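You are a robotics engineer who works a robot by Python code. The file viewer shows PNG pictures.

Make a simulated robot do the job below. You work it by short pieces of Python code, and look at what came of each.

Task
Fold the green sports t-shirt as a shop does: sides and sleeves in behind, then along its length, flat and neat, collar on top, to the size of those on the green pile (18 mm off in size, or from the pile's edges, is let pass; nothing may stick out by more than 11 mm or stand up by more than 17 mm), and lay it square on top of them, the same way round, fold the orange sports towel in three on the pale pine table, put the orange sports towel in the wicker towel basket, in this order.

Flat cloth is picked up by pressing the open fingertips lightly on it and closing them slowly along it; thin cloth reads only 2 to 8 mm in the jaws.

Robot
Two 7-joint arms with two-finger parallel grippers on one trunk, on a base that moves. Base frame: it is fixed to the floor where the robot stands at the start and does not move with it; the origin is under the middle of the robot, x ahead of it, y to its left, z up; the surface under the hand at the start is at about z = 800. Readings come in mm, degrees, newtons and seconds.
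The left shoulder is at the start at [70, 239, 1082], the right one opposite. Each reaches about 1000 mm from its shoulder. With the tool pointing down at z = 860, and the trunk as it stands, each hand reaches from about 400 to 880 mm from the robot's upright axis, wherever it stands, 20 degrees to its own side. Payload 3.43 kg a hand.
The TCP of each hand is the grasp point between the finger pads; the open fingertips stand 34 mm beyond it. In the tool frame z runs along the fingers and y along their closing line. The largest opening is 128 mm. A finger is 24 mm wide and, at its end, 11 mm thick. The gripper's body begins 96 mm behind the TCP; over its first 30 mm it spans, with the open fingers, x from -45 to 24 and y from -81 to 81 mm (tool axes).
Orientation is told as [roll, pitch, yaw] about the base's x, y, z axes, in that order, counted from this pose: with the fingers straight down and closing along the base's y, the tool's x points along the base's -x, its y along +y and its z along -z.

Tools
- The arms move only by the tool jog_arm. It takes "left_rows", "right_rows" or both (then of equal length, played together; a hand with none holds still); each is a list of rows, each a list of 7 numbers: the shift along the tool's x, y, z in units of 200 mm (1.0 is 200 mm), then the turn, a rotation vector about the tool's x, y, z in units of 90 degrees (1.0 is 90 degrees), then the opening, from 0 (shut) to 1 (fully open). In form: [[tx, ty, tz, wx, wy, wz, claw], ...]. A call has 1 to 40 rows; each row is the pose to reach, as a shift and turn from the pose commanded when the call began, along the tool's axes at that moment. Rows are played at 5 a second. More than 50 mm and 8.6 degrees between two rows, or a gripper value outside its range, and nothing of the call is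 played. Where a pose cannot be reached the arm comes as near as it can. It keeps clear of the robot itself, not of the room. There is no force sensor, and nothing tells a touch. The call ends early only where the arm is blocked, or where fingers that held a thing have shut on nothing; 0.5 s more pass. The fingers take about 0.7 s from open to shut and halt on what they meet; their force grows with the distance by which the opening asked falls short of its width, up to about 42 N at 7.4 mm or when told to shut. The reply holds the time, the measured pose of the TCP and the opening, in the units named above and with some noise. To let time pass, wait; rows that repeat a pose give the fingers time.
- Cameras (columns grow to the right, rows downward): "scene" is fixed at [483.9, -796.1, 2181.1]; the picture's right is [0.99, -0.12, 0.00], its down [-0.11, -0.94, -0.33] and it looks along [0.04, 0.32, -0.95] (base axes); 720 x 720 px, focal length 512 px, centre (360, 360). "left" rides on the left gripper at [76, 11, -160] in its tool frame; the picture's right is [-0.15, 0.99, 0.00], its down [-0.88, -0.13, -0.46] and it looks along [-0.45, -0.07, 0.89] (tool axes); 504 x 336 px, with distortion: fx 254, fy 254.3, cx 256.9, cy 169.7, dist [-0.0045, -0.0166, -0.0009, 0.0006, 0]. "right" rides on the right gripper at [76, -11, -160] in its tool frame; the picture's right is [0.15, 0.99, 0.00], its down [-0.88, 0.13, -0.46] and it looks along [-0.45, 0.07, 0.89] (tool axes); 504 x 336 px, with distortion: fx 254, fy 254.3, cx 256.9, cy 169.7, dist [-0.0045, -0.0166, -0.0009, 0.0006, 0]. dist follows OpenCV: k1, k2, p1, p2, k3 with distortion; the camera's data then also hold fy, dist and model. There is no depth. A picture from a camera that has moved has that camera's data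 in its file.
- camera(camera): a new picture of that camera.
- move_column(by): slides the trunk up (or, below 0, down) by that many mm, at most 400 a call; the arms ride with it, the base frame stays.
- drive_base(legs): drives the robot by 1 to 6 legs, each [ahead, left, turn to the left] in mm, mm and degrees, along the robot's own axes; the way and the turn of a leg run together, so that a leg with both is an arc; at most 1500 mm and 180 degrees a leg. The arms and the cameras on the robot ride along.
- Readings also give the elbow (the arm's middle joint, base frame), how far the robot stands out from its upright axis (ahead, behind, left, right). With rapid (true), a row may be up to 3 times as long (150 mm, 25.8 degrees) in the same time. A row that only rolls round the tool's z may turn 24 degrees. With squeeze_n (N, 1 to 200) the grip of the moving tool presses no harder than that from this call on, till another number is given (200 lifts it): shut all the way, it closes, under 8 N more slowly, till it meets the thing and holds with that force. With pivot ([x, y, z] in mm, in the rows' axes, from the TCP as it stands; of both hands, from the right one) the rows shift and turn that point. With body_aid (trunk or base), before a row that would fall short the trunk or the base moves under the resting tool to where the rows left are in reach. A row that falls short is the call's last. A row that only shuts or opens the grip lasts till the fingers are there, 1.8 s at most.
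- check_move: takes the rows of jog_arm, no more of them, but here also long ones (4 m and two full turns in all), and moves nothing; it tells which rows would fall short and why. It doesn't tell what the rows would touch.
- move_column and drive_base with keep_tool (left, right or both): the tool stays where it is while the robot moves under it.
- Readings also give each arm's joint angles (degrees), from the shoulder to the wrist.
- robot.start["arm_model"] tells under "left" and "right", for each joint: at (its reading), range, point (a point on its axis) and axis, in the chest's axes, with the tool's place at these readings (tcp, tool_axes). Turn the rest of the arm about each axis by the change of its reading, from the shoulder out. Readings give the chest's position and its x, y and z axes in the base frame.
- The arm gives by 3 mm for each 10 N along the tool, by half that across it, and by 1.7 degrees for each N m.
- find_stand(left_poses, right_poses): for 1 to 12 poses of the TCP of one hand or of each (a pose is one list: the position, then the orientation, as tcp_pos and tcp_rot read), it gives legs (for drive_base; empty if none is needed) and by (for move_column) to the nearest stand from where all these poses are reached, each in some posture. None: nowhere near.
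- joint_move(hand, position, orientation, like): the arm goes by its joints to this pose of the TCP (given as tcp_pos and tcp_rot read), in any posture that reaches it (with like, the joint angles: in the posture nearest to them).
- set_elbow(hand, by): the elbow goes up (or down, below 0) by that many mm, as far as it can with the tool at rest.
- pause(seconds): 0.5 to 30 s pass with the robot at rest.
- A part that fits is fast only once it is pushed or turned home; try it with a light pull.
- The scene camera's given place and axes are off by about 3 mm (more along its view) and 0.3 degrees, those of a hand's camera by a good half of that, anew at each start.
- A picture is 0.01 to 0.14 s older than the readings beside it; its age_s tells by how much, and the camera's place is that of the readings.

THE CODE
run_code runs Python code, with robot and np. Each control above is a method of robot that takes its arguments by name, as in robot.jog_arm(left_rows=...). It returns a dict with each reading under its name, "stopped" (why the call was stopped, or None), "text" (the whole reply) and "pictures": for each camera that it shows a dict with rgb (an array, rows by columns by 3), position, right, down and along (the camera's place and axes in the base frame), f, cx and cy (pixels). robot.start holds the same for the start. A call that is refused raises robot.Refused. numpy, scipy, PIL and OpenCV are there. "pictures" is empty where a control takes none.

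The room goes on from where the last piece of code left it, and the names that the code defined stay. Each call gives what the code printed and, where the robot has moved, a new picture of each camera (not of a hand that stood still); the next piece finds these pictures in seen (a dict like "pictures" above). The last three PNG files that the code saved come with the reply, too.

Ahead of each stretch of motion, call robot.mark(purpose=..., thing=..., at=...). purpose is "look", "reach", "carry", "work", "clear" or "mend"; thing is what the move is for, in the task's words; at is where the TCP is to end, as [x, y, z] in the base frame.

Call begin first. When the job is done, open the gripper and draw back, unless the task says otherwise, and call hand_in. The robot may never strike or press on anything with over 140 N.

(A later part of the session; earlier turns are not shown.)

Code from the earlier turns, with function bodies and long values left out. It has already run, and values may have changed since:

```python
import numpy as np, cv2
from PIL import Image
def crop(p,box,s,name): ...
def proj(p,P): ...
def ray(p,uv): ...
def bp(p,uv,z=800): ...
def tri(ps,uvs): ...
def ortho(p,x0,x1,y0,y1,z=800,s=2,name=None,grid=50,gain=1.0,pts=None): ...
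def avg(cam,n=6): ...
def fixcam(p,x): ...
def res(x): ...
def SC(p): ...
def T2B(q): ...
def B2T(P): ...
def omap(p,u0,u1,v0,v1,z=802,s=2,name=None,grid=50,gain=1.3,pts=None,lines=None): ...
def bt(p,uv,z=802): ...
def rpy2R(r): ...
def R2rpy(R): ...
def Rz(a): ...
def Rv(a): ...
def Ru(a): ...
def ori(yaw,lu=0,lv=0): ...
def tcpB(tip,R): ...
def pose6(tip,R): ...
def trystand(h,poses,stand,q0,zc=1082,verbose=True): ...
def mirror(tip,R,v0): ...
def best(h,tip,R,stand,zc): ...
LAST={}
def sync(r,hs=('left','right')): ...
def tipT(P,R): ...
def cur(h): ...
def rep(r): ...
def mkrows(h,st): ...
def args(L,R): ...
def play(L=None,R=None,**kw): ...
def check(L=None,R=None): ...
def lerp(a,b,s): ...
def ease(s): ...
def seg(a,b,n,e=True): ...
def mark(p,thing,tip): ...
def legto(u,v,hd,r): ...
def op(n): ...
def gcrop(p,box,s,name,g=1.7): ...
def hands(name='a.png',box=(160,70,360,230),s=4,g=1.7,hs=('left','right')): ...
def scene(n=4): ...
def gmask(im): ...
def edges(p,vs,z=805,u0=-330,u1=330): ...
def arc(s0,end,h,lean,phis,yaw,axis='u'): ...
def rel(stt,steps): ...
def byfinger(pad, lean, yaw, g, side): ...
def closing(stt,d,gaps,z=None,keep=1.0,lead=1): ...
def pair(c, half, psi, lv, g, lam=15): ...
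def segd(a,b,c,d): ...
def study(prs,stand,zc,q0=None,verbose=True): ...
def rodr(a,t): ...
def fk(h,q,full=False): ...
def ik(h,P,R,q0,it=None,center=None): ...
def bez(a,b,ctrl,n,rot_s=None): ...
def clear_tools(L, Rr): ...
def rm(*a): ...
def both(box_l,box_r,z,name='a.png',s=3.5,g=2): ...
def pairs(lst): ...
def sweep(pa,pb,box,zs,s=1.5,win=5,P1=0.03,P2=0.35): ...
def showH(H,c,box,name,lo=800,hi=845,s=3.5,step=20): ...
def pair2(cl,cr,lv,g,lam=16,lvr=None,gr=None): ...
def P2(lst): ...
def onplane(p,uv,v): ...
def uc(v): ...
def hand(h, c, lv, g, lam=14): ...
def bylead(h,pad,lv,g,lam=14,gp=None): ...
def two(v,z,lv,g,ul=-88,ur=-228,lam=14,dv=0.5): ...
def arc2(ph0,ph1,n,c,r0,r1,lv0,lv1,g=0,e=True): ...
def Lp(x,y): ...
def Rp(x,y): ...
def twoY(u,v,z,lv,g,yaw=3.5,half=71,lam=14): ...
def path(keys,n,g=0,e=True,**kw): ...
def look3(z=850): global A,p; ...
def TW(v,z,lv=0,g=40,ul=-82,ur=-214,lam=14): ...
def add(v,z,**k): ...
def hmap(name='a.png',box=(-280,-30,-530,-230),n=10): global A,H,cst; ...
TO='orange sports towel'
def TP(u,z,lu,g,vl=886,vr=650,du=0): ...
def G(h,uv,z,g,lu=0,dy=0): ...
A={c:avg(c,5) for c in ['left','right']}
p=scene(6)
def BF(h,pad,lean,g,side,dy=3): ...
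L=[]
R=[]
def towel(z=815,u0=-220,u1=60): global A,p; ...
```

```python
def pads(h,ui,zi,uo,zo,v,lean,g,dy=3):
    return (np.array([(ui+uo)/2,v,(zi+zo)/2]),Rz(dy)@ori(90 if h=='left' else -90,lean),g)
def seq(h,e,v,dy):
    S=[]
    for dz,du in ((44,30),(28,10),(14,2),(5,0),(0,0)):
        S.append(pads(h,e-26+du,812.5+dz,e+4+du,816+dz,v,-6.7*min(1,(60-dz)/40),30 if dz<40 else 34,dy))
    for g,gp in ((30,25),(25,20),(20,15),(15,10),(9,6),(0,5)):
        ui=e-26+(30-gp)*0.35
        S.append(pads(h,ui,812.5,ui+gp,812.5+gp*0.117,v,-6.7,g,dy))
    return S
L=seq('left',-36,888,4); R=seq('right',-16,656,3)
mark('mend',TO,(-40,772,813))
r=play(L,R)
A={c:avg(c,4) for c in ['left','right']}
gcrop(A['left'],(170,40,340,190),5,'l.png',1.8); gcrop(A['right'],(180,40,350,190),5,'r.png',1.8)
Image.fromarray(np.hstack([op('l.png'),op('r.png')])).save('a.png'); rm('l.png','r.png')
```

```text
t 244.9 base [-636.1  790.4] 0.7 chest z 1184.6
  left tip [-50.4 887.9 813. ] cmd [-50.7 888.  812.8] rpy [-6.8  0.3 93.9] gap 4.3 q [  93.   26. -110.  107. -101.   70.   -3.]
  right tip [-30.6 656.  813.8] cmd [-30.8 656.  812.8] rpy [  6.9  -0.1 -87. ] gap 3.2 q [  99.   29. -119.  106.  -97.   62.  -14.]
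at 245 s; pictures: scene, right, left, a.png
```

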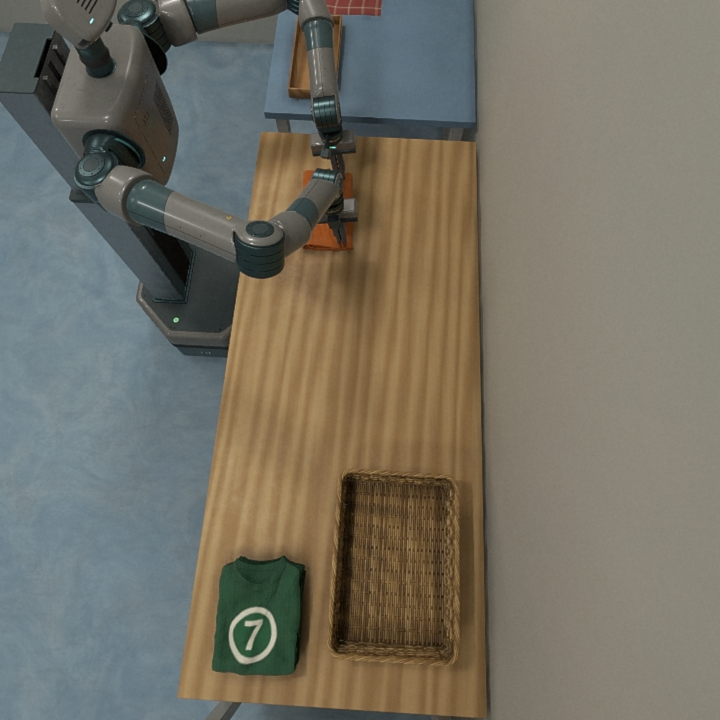

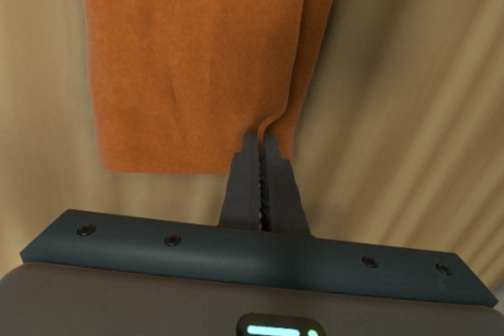

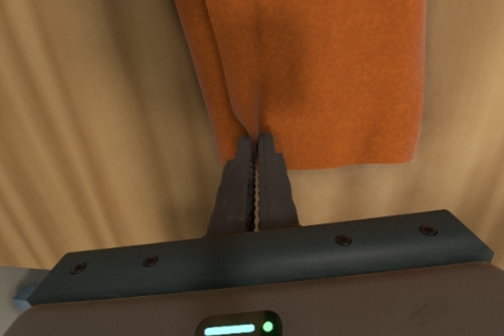

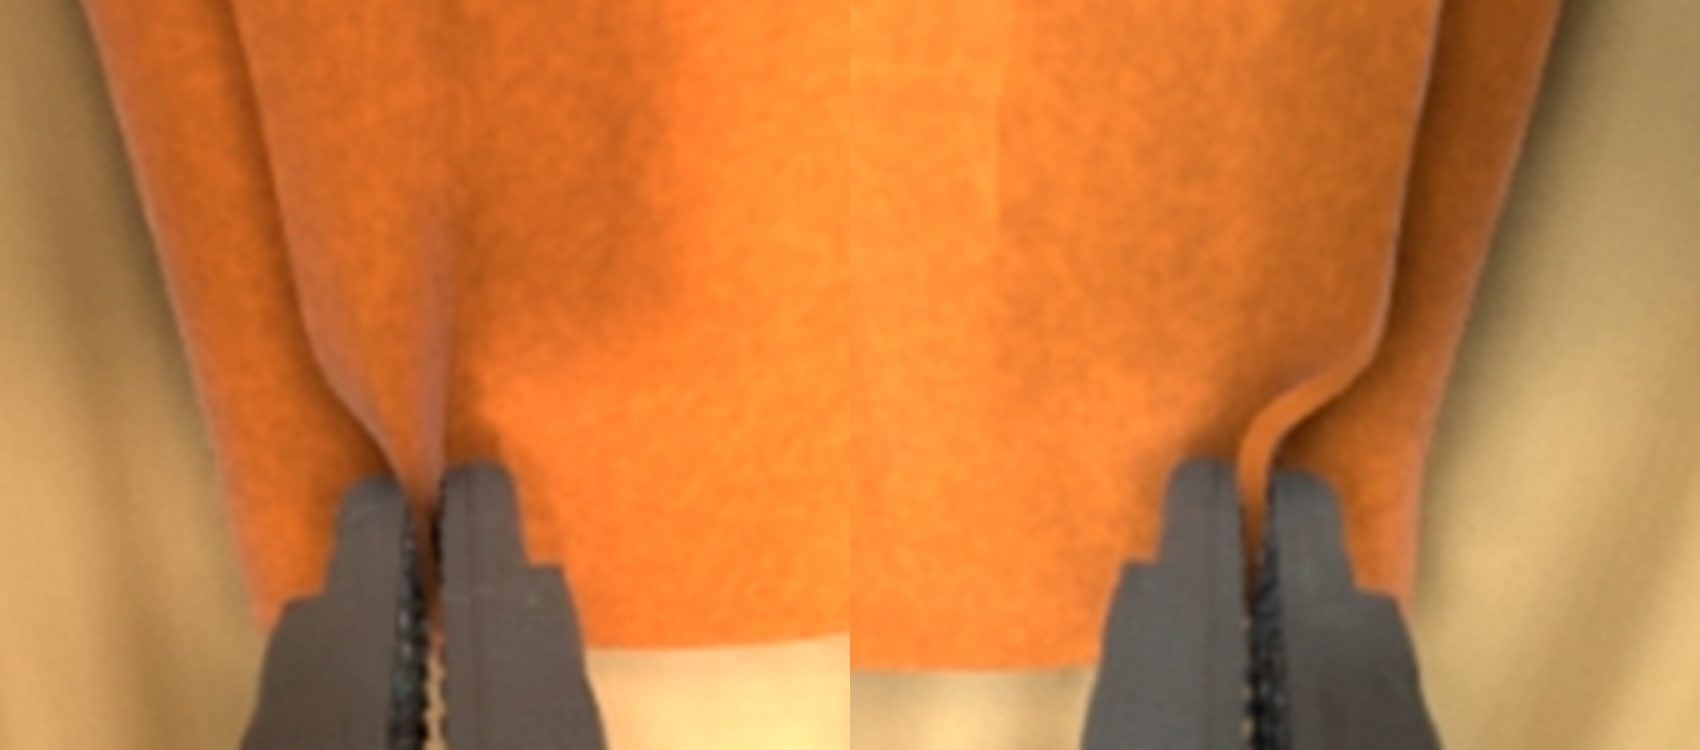

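```python
L=[];R=[]
for (du,z,ln) in [(-1,820,-4),(-6,836,2),(-13,855,9),(-13,867,16),(-5,863,23),(3,848,30),(8,834,35),(9.5,827,36)]:
    L.append(G('left',(-50.7+du,888),z,0,lu=ln,dy=4)); R.append(G('right',(-30.8+du*1.05,655),z,0,lu=ln,dy=3))
mark('mend',TO,(-31,772,827))
r=play(L,R)
L=[];R=[]
for du,z,ln,g in [(1,829,30,10),(4,829.5,23,15),(10,829.5,16,21),(19,829.5,10,26),(30,831,7,32),(34,843,6,40),(26,862,6,48)]:
    L.append(BF('left',(-43+du,888,z),ln,g,-1,4)); R.append(BF('right',(-22.5+du,655,z),ln,g,-1,3))
mark('clear',TO,(17,771,862))
r=play(L,R)
towel()
```

```text
t 247.0 base [-636.1  790.4] 0.7 chest z 1184.6
  left tip [-41.2 888.1 826.6] cmd [-41.2 888.  827. ] rpy [35.7  0.2 93.9] gap 4.2 q [  84.   13. -103.   57.  -61.   99.  -44.]
  right tip [-20.8 655.3 827.9] cmd [-20.8 655.  827. ] rpy [-35.7  -0.2 -87. ] gap 2.6 q [  88.   13. -113.   52.  -57.  100.  -56.]
t 249.6 base [-636.1  790.4] 0.7 chest z 1186.2
  left tip [  6.6 887.7 859.5] cmd [  6.9 888.  859.5] rpy [ 6.3  0.1 93.7] gap 48.2 q [  94.   21. -106.   84.  -79.   79.  -27.]
  right tip [ 27.8 655.5 860. ] cmd [ 27.4 655.  859.5] rpy [ -6.1   0.  -86.8] gap 47.6 q [  99.   23. -114.   81.  -74.   75.  -40.]
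at 250 s; pictures: scene, right, left, c.png, o.png
```

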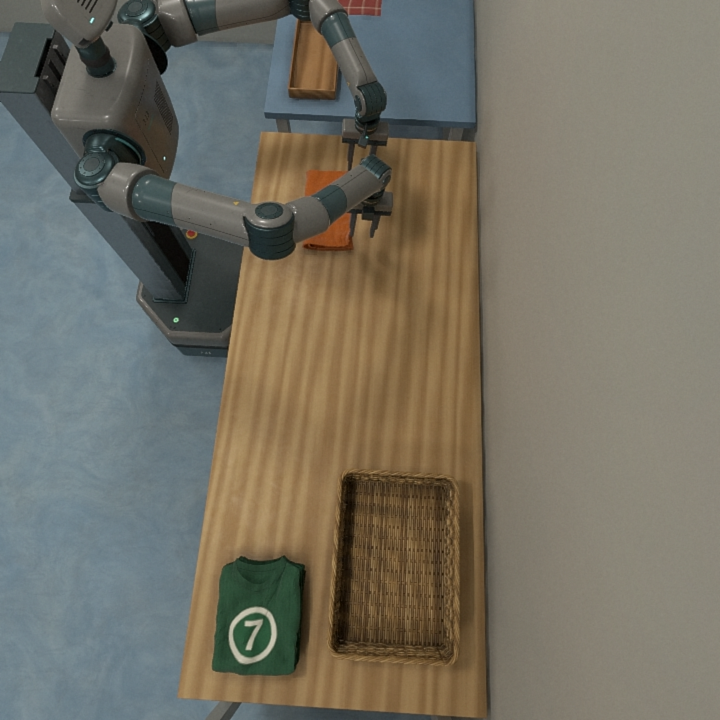

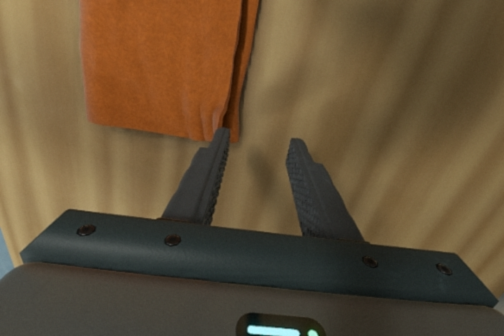

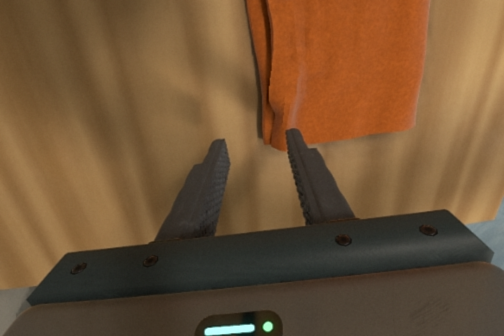

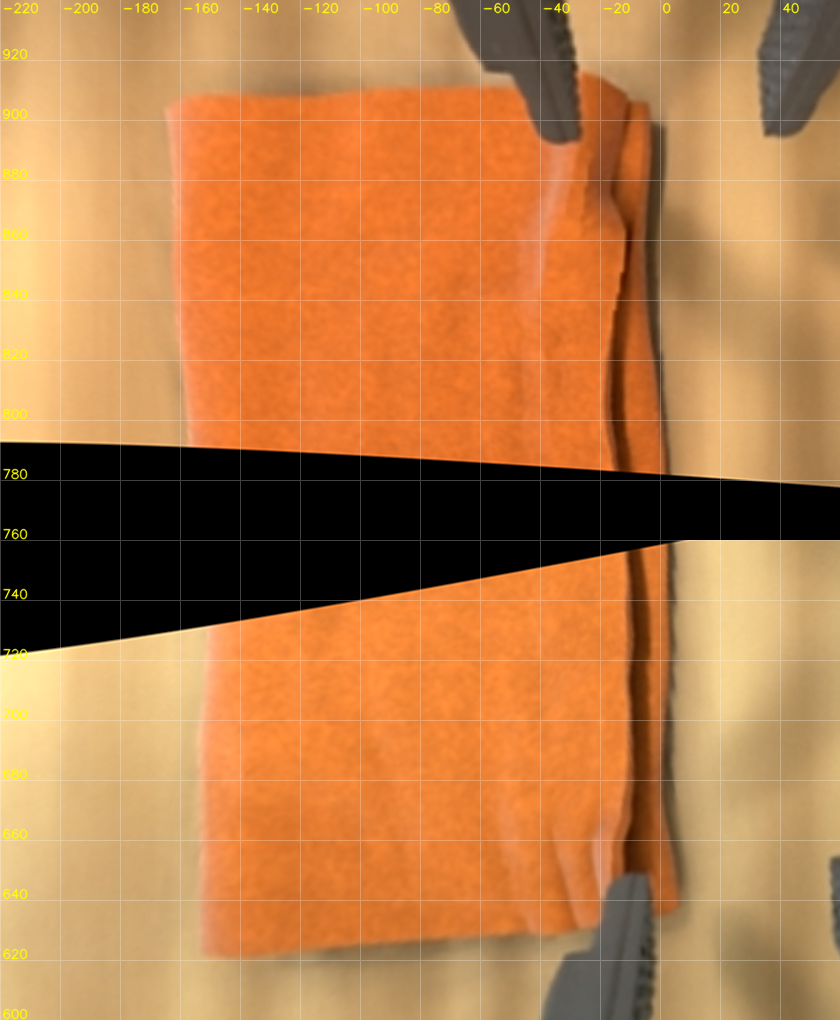

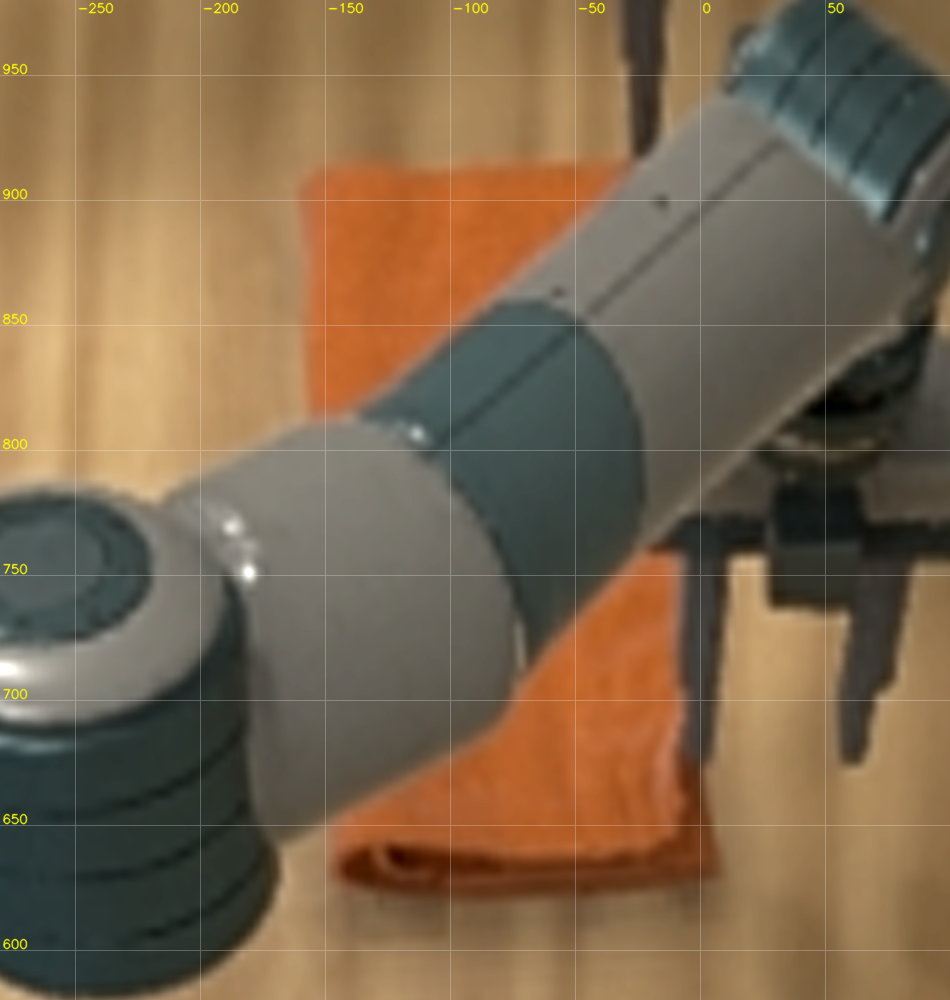

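```python
robot.pause(seconds=1.0)
def seq3(h,ui,v,dy):
    S=[]
    for dz,du in ((36,14),(20,4),(8,0),(2,0),(0,0)):
        S.append(BF(h,(ui+du,v,808.3+dz),8,40,-1,dy)); S[-1][0][1]=v
    for g,gp,ln,z in ((40,34,9,808),(34,28,10,807.6),(28,22,12,807.2),(22,16,13,807),(15,12,14,807),(0,11,14,807)):
        t,R_,_=BF(h,(ui+(40-gp)*0.2,v,z),ln,gp,-1,dy); S.append((t,R_,g))
    return S
L=seq3('left',-40.5,879,2); R=seq3('right',-32.5,663,2)
print(clear_tools(L,R).min())
mark('reach',TO,(-25,771,806))
r=play(L,R)
A={c:avg(c,4) for c in ['left','right']}
gcrop(A['left'],(170,40,340,190),5,'l.png',1.8); gcrop(A['right'],(180,40,350,190),5,'r.png',1.8)
Image.fromarray(np.hstack([op('l.png'),op('r.png')])).save('a.png'); rm('l.png','r.png')
```

```text
16.0
t 258.0 base [-636.1  790.4] 0.7 chest z 1190.2
  left tip [-28.6 878.5 808.8] cmd [-29.4 879.  805.7] rpy [13.9  0.3 92.3] gap 8.6 q [  89.   20. -106.   81.  -76.   79.  -30.]
  right tip [-20.  665.  810.3] cmd [-21.4 663.  805.7] rpy [-13.7   0.4 -87.9] gap 8.3 q [  94.   22. -116.   82.  -70.   74.  -39.]
at 258 s; pictures: scene, right, left, a.png
```

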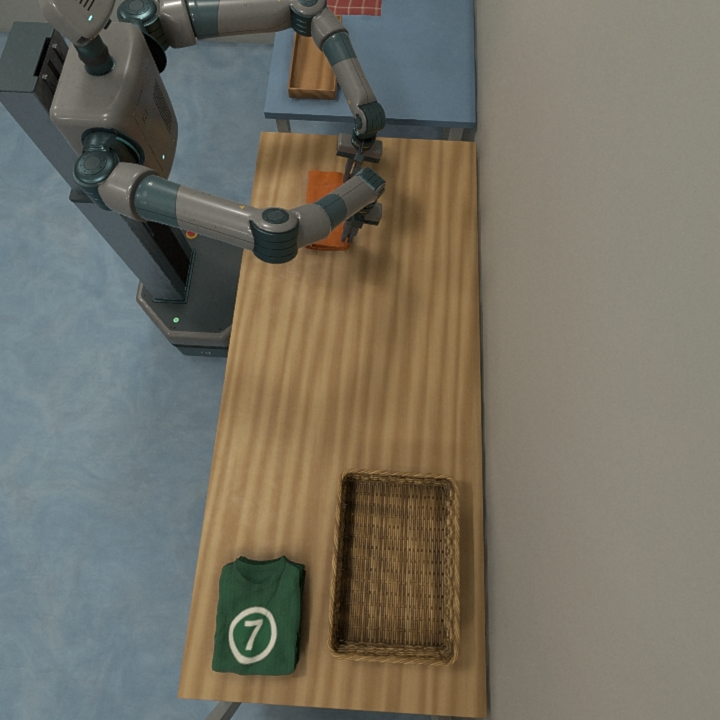

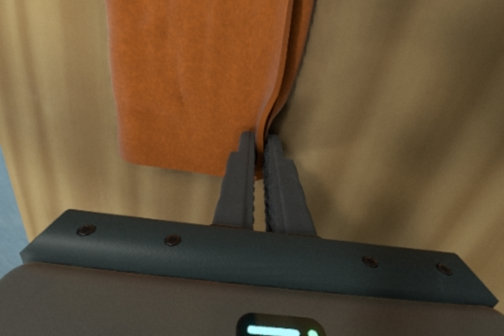

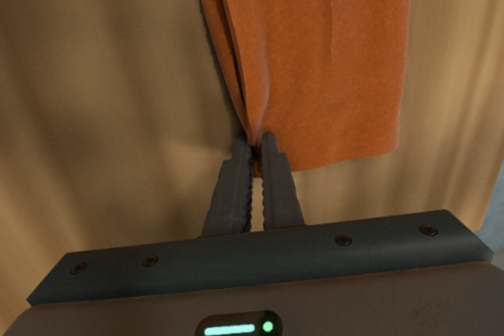

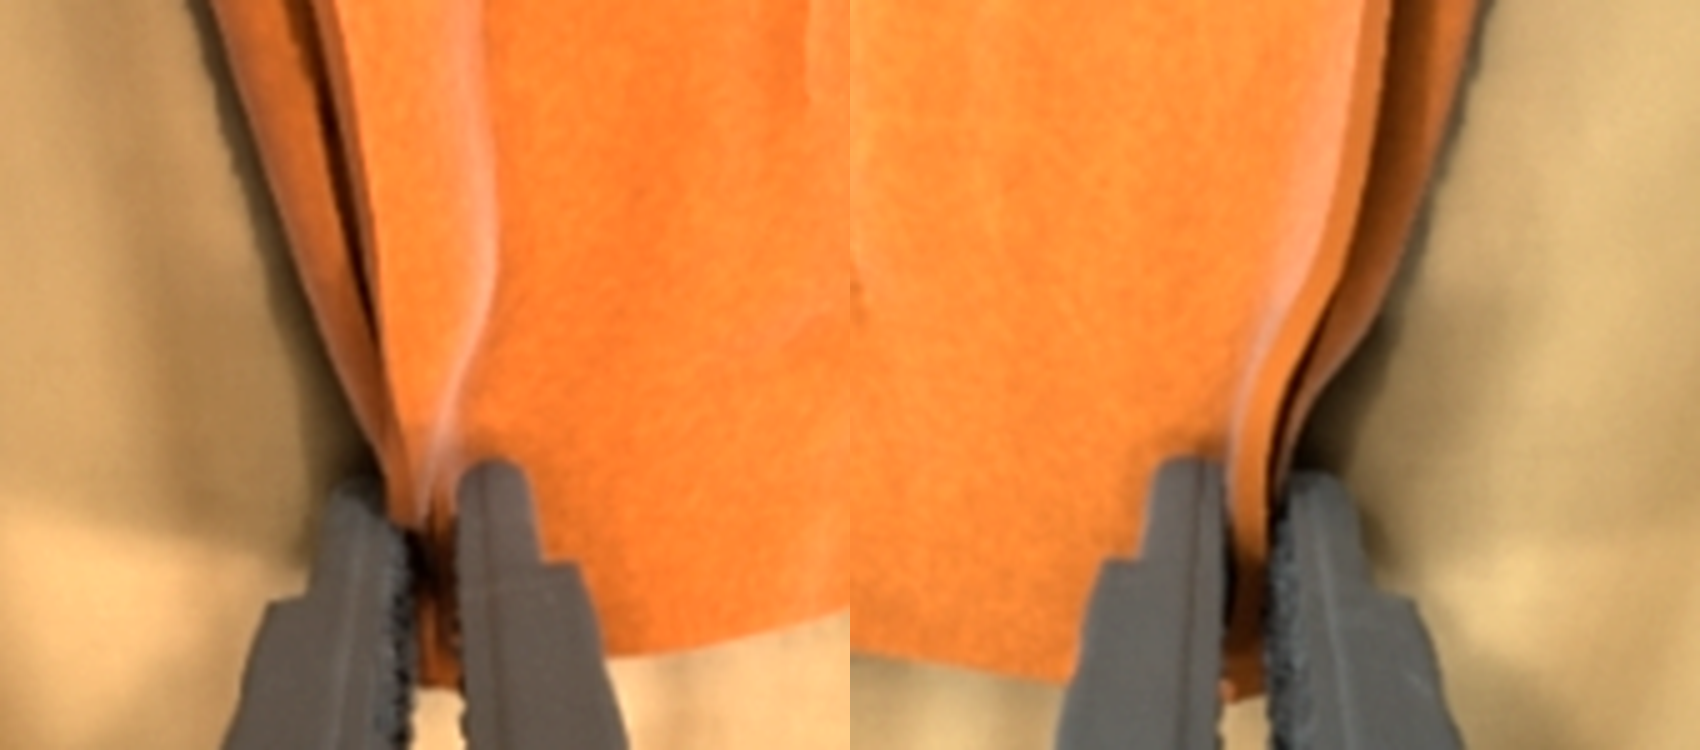

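```python
def C2(du,z,ln,g=0,dy=2,vl=879,vr=663,ul=-29,ur=-21): return G('left',(ul+du,vl),z,g,lu=ln,dy=dy),G('right',(ur+du,vr),z,g,lu=ln,dy=dy)
S=[C2(*k) for k in [(0,812,14),(-3,826,14),(-10,848,13),(-22,873,12),(-36,895,10),(-44,908,9)]]
mark('carry',TO,(-70,771,908))
r=play([s_[0] for s_ in S],[s_[1] for s_ in S])
hands('a.png',box=(100,0,420,230),s=3,g=1.4)
p=scene(6); gcrop(p,(270,140,390,270),7,'s.png',1.4)
```

```text
t 259.8 base [-636.1  790.4] 0.7 chest z 1189.5
  left tip [-73.3 878.6 907.4] cmd [-73. 879. 908.] rpy [ 9.1  0.2 92.2] gap 7.5 q [  98.   25. -103.   99.  -76.   81.  -17.]
  right tip [-64.4 663.5 908. ] cmd [-65. 663. 908.] rpy [ -9.   -0.1 -88. ] gap 7.2 q [ 105.   28. -114.  100.  -71.   75.  -27.]
at 260 s; pictures: scene, right, left, a.png, s.png
```

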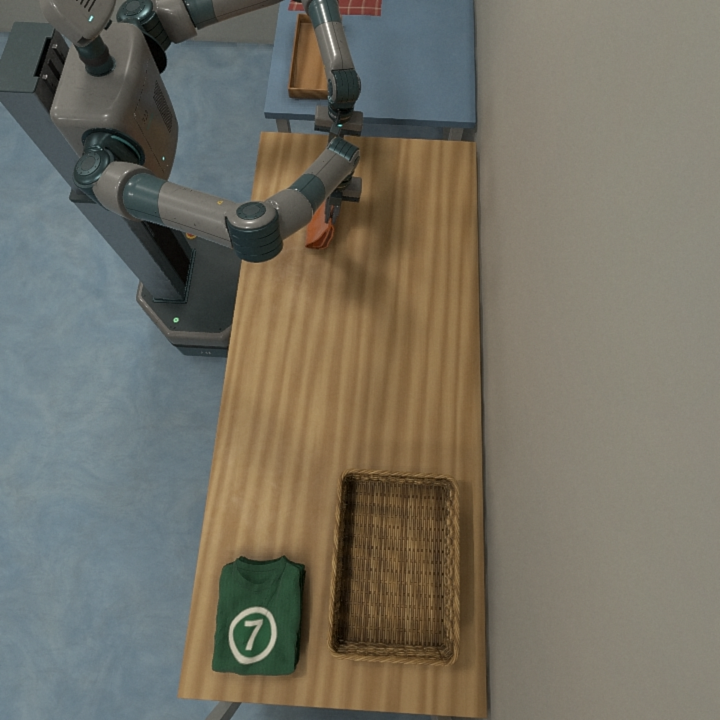

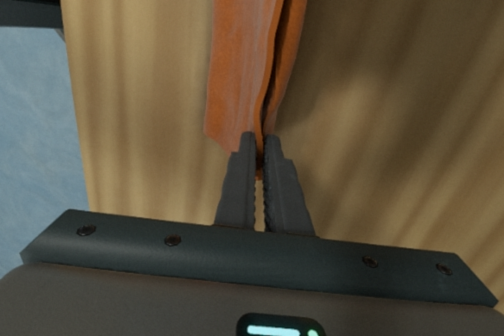

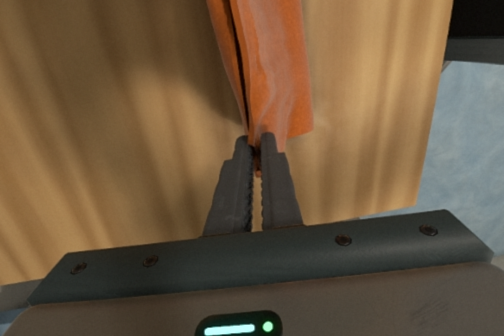

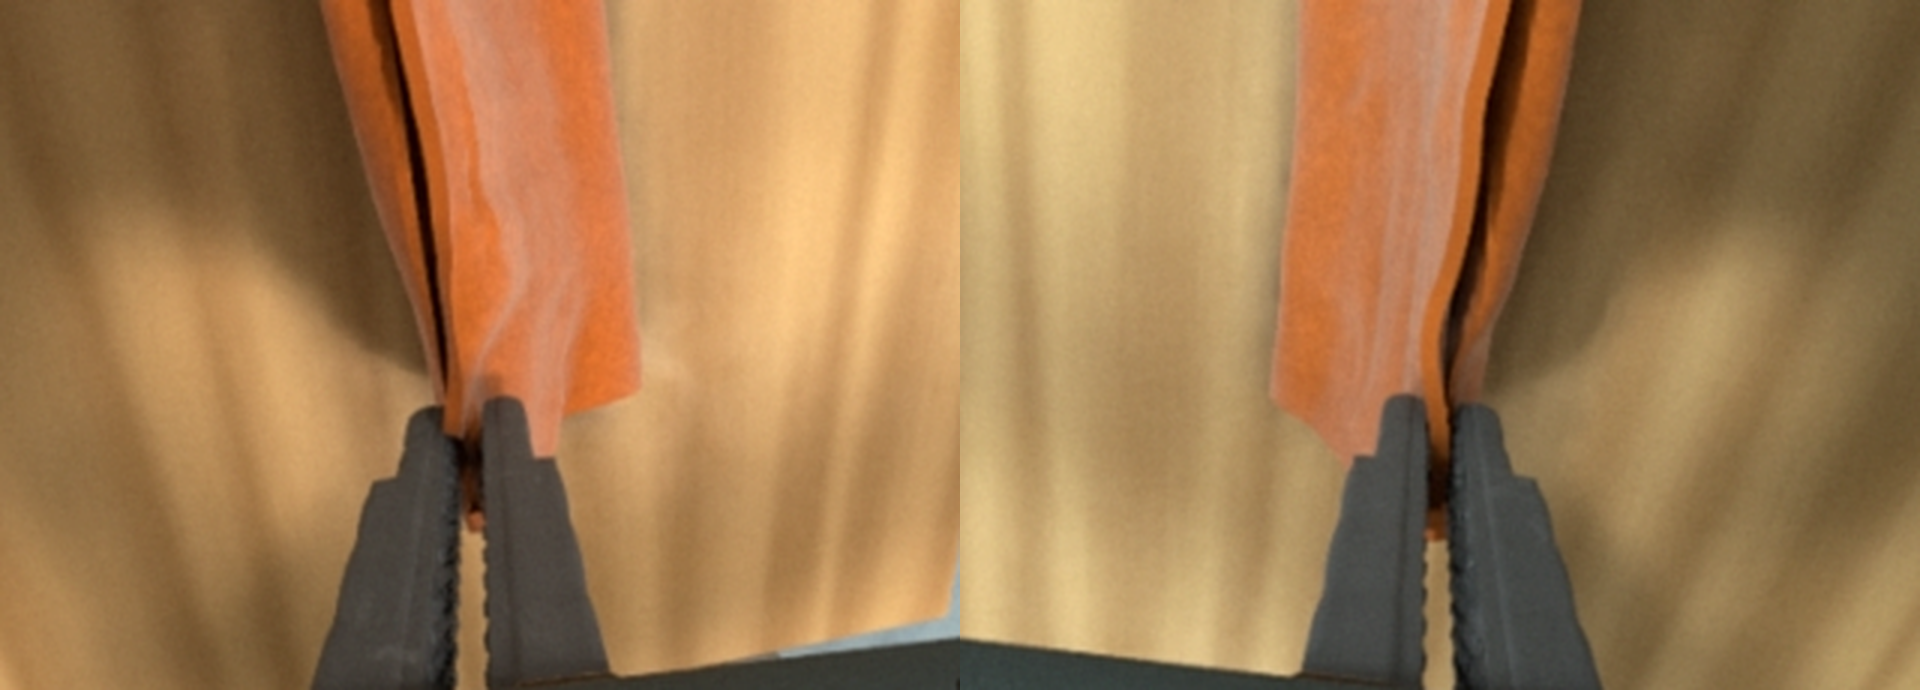

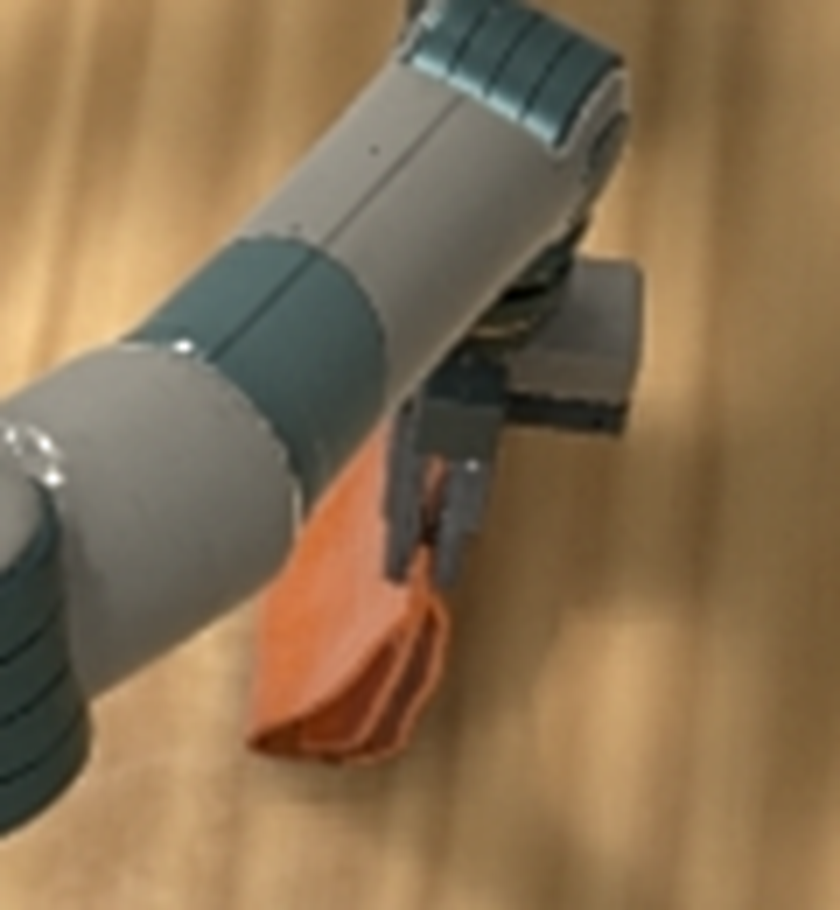

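```python
omap(p,-40,380,-520,20,z=888,s=1.8,name='l.png',grid=50,gain=1.7); omap(p,-40,380,-520,20,z=808,s=1.8,name='r.png',grid=50,gain=2.0)
Image.fromarray(np.hstack([op('l.png'),op('r.png')])).save('a.png'); rm('l.png','r.png')
def B3(u,z,ln,g=0,vc=-248): return G('left',(u,vc+108),z,g,lu=ln),G('right',(u,vc-108),z,g,lu=ln)
q0={'left':LAST['left_joint angles'],'right':LAST['right_joint angles']}
_=study([B3(95,1065,3),B3(95,940,3),B3(160,900,10),B3(210,830,18),B3(235,835,8),B3(200,1000,0)],(-525,-229,0),1189,q0=q0)
```

```text
(-525, -229, 0) 1189
 l e0 m27 [ 113   22 -105   87  -65   88  -28] r e0 m27 [ 114   27 -105   90  -66   88  -31] cl120
 l e0 m34 [ 101   23 -104   91  -77   81  -24] r e0 m33 [ 101   28 -104   94  -78   82  -27] cl120
 l e0 m29 [  95   15 -105   66  -72   86  -42] r e0 m29 [  95   19 -105   68  -73   86  -43] cl120
 l e2 m8 [  83   -7 -100   10  -77   99  -73] r e0 m18 [  84    1 -103   22  -73   97  -69] cl120
 l e0 m27 [  86    4 -102   36  -78   87  -58] r e0 m29 [  87    9 -102   41  -78   86  -59] cl120
 l e0 m27 [ 102   16 -101   67  -76   88  -40] r e0 m24 [100  20 -96  69 -80  91 -42] cl120
at 260 s; pictures: a.png
```

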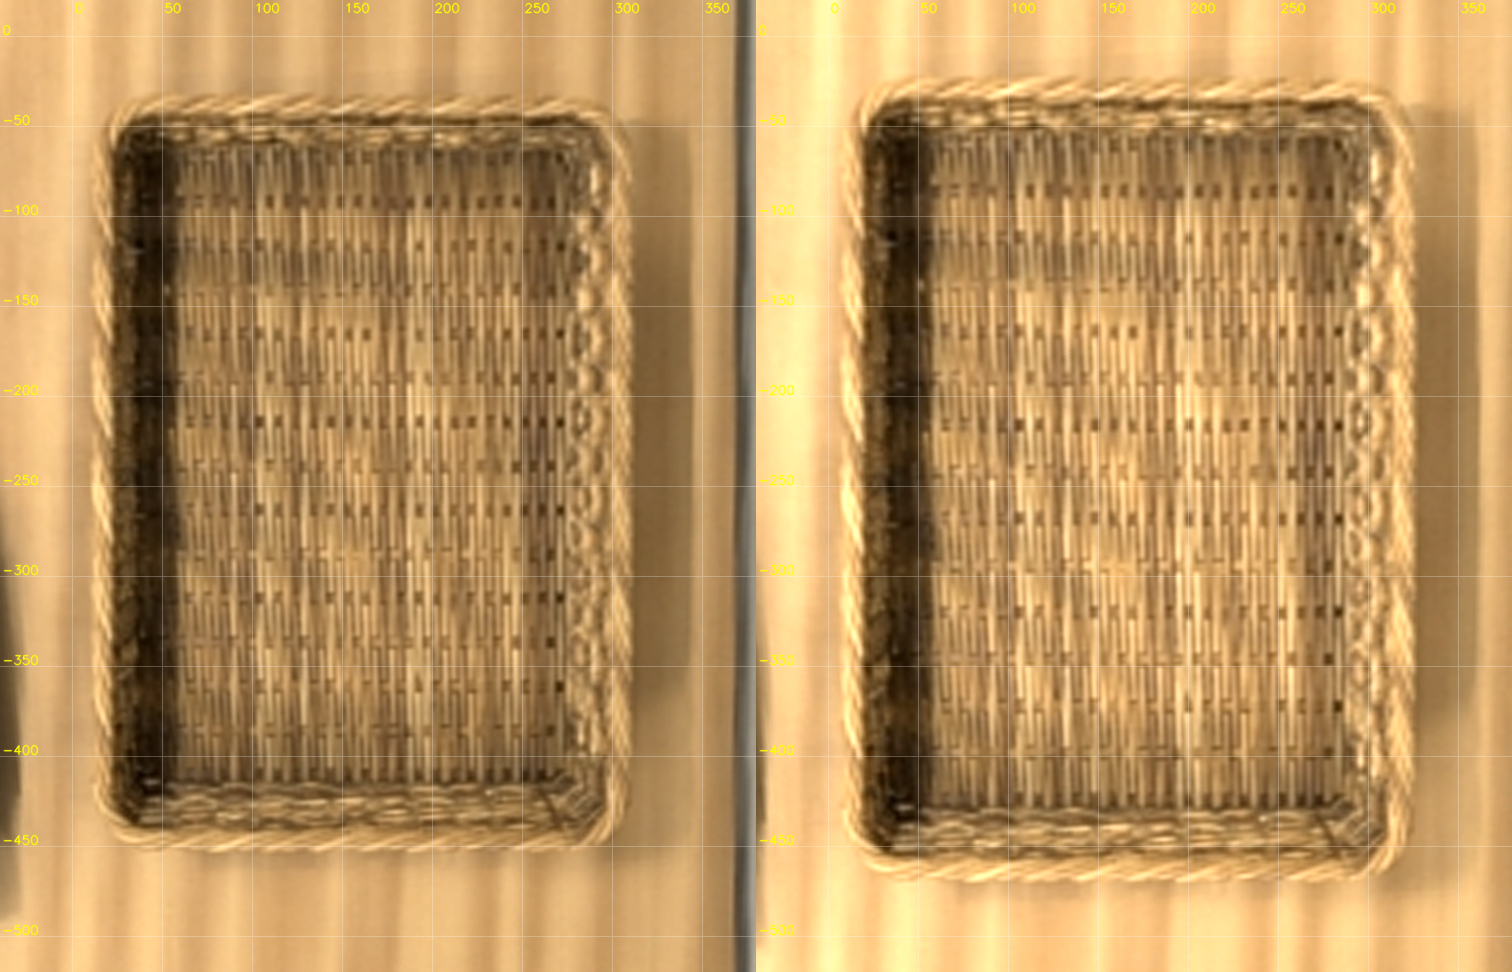

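```python
a,b=G('left',(-19,879),1066,0,lu=3,dy=0.7),G('right',(-16.4,663),1066,0,lu=3,dy=0.7)
L=bez(cur('left'),a,(-85,879,985),9); R=bez(cur('right'),b,(-79,663,985),9)
mark('carry',TO,(205,-242,830))
r=play(L,R)
leg=legto(-520,-222,0,LAST); print(leg)
r=robot.drive_base(legs=[leg]); sync(r); rep(r)
A={c:avg(c,4) for c in ['left','right']}
omap(A['left'],-20,360,-260,0,z=808,s=2.2,name='l.png',grid=50,gain=1.7); omap(A['right'],-20,360,-490,-230,z=808,s=2.2,name='r.png',grid=50,gain=1.7)
Image.fromarray(np.vstack([op('l.png'),op('r.png')])).save('c.png'); rm('l.png','r.png')
```

```text
t 262.8 base [-636.1  790.4] 0.7 chest z 1190.3
  left tip [ -19.2  879.3 1066. ] cmd [ -19.  879. 1066.] rpy [ 3.5  0.2 90.7] gap 7.5 q [109.  23. -97.  89. -69.  92. -25.]
  right tip [ -16.1  664.  1066.6] cmd [ -16.4  663.  1066. ] rpy [ -3.2   0.1 -89.4] gap 7.2 q [ 116.   27. -108.   91.  -64.   86.  -31.]
[109.94304356268728, -1013.1405154682254, -0.6999999999999993]
t 268.4 base [-523.4 -231.9] -0.4 chest z 1190.3
  left tip [  94.5 -149.2 1066.1] cmd [  94.5 -149.2 1066.1] rpy [ 3.4  0.2 90. ] gap 7.5 q [109.  23. -97.  89. -69.  92. -25.]
  right tip [  95.  -364.6 1066.7] cmd [  95.  -364.6 1066.7] rpy [ -3.1   0.1 -90.2] gap 7.2 q [ 116.   27. -108.   91.  -64.   86.  -31.]
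at 269 s; pictures: scene, right, left, c.png
```

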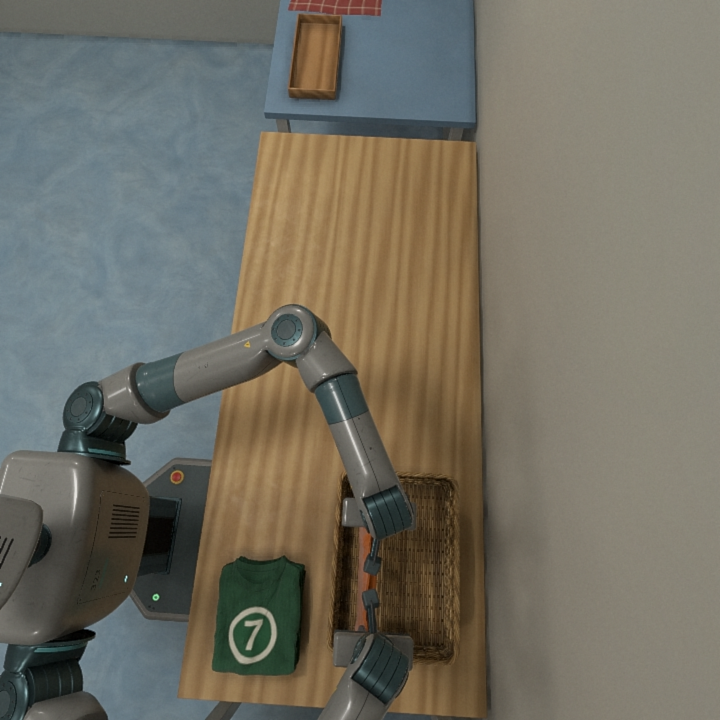

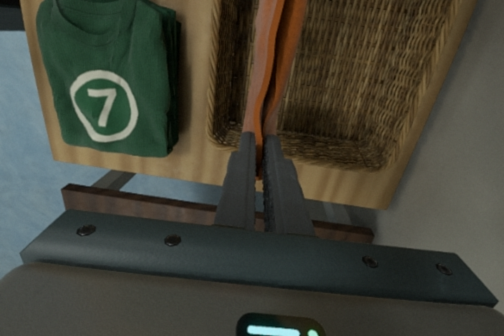

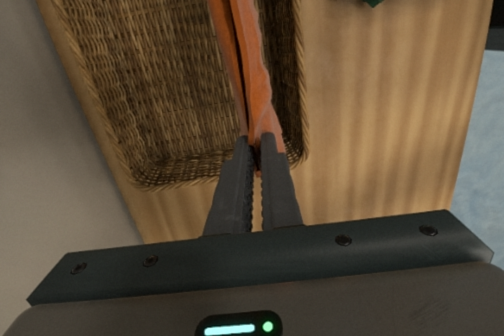

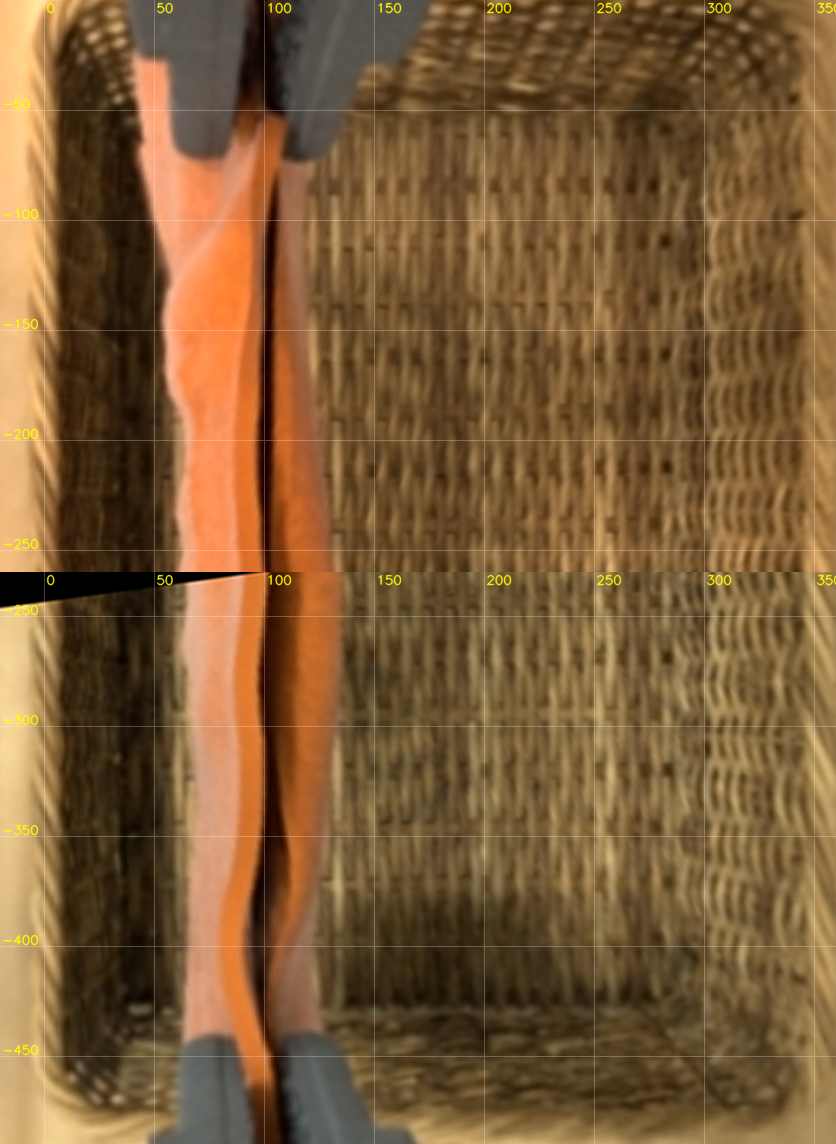

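```python
VC=-242
keys=[(94,1050,3,-253),(92,1022,3,-248),(90,992,3,-244),(89,966,3,VC),(91,947,4,VC),(101,935,5,VC),(120,929,7,VC),(143,919,9,VC),(165,903,11,VC),(184,882,13,VC),(198,859,14,VC),(206,840,15,VC),(210,829,15,VC)]
S=[B3(u,z,ln,0,vc) for u,z,ln,vc in keys]
L=[s_[0] for s_ in S]; R=[s_[1] for s_ in S]
print(robot.check_move(**args(L,R))['text'])
```

```text
every row is in reach
at 269 s; pictures: scene
```

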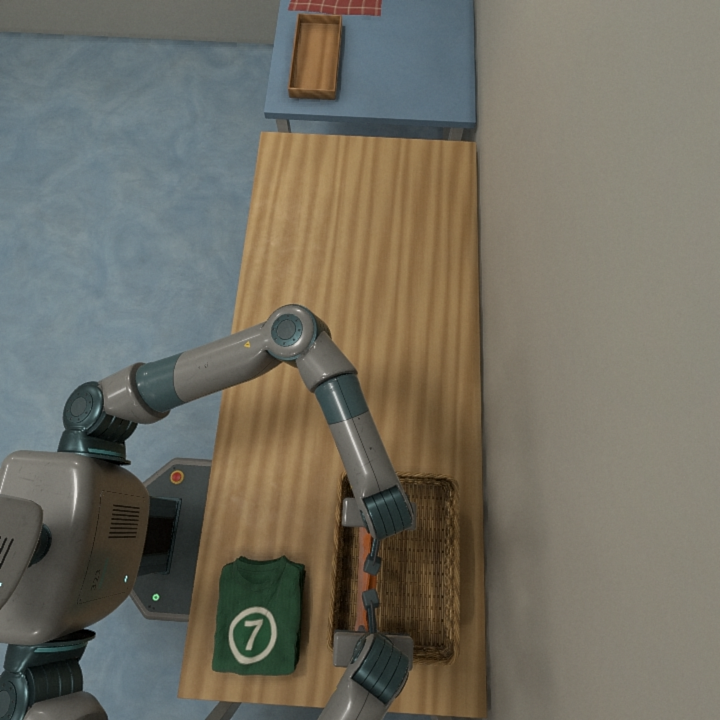

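```python
mark('carry',TO,(210,-242,829))
r=play(L,R)
def bask(z=822):
    global A,p
    A={c:avg(c,4) for c in ['left','right']}
    omap(A['left'],20,320,-240,-60,z=z,s=3,name='l.png',grid=20,gain=1.5); omap(A['right'],20,320,-420,-240,z=z,s=3,name='r.png',grid=20,gain=1.5)
    Image.fromarray(np.vstack([op('l.png'),op('r.png')])).save('c.png'); rm('l.png','r.png')
    p=scene(6); omap(p,-10,350,-480,-10,z=z,s=2.2,name='o.png',grid=50,gain=1.4)
bask()
```

```text
t 272.4 base [-523.4 -232. ] -0.4 chest z 1190.4
  left tip [ 211.6 -134.8  828.8] cmd [ 210. -134.  829.] rpy [14.7  0.1 90.3] gap 7.5 q [  86.    6. -103.   38.  -74.   91.  -58.]
  right tip [ 210.8 -350.1  829.3] cmd [ 210. -350.  829.] rpy [-15.    0.2 -90.1] gap 7.2 q [  88.    6. -111.   38.  -67.   89.  -61.]
at 272 s; pictures: scene, right, left, c.png, o.png
```

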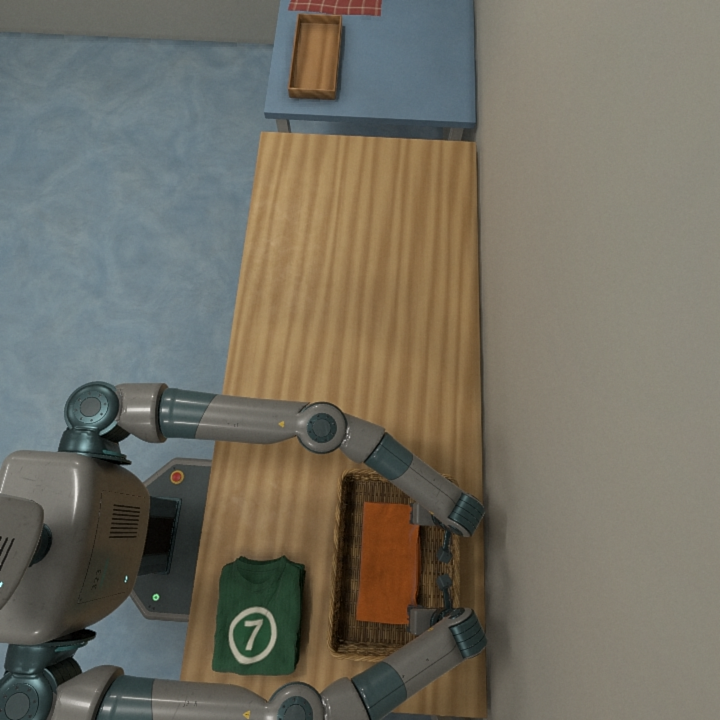

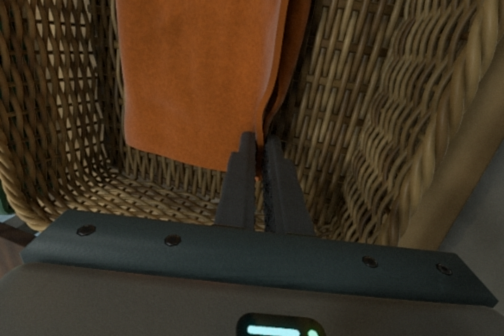

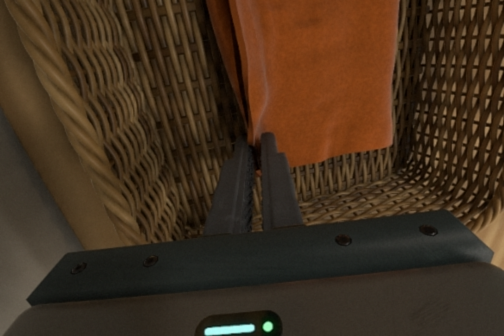

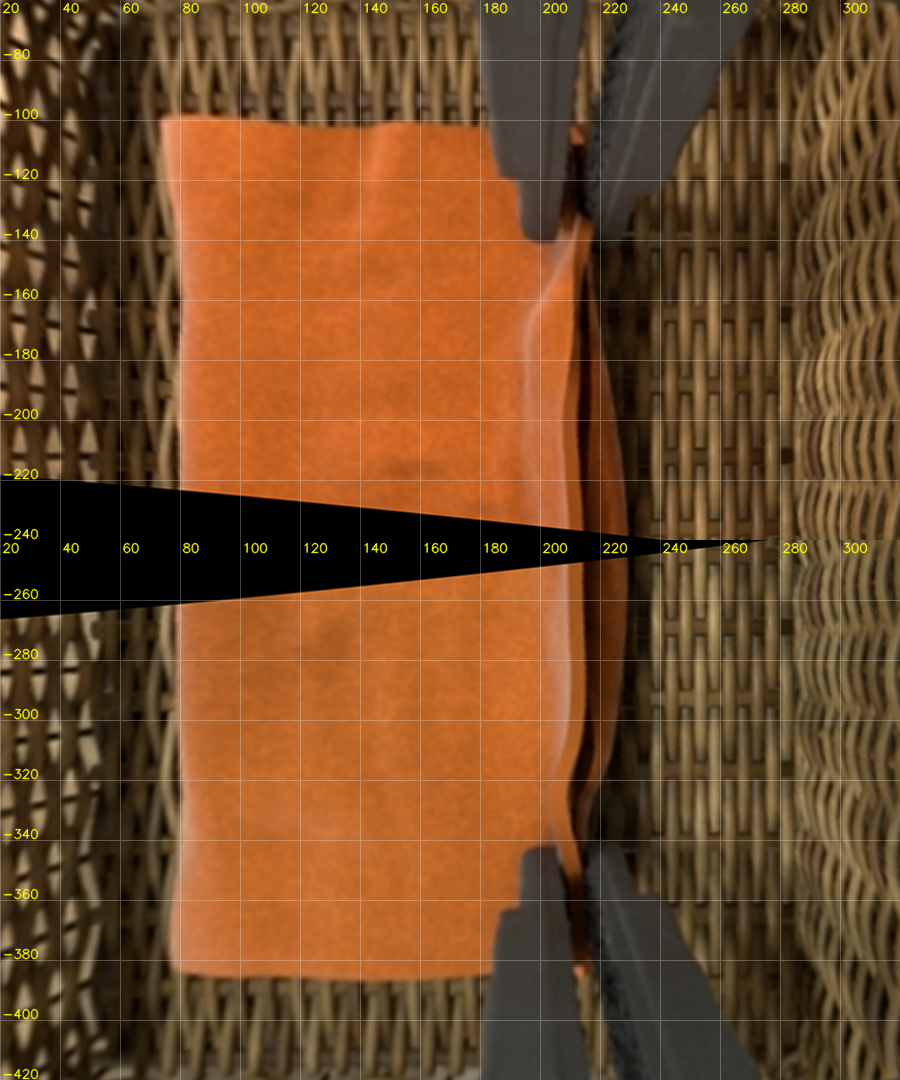

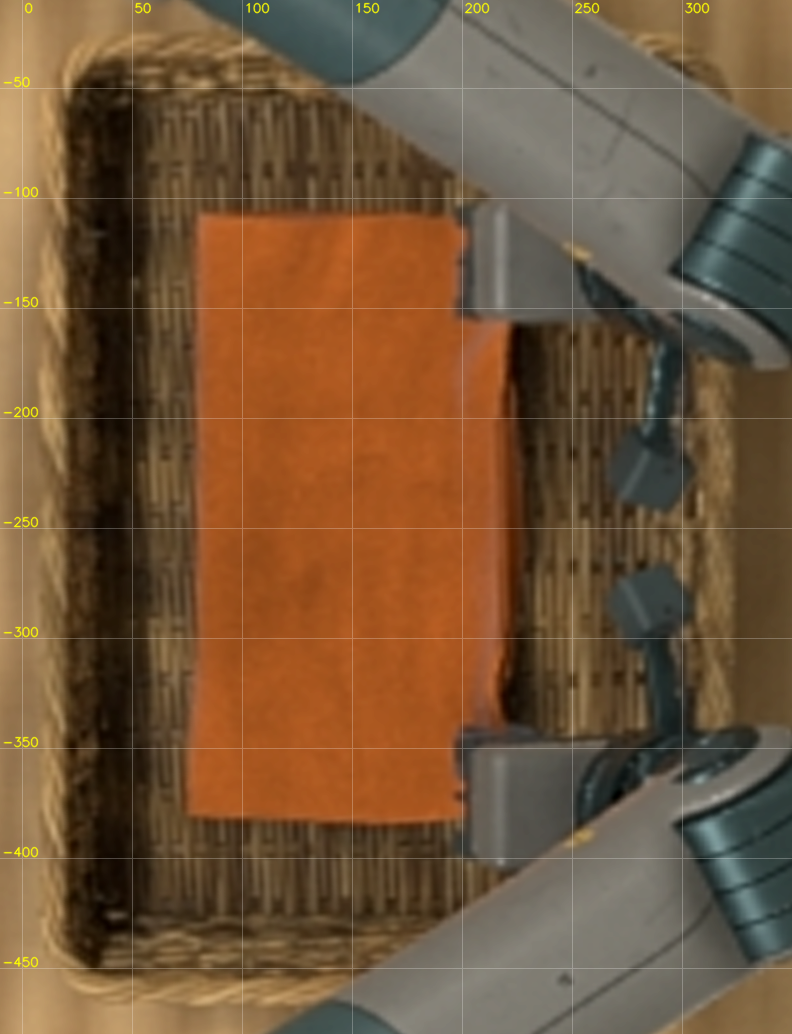

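```python
L=[];R=[]
for u,z,ln,g in [(208,831,13,15),(212,832,10,23),(219,833,7,27),(226,835,4,27),(228,848,3,27),(224,872,2,27),(214,900,1,30),(205,918,0,32)]:
    L.append(BF('left',(u,-134,z),ln,g,-1,0)); R.append(BF('right',(u,-350,z),ln,g,-1,0))
mark('clear',TO,(221,-242,918))
r=play(L,R)
bask()
```

```text
t 274.6 base [-523.4 -232. ] -0.4 chest z 1190.7
  left tip [ 221.7 -134.5  918. ] cmd [ 221. -134.  918.] rpy [ 0.1  0.  89.9] gap 32.0 q [  96.   16. -103.   65.  -80.   82.  -42.]
  right tip [ 220.8 -350.6  917.6] cmd [ 221. -350.  918.] rpy [  0.    0.1 -90. ] gap 31.5 q [ 101.   16. -113.   66.  -72.   76.  -45.]
at 275 s; pictures: scene, right, left, c.png, o.png
```

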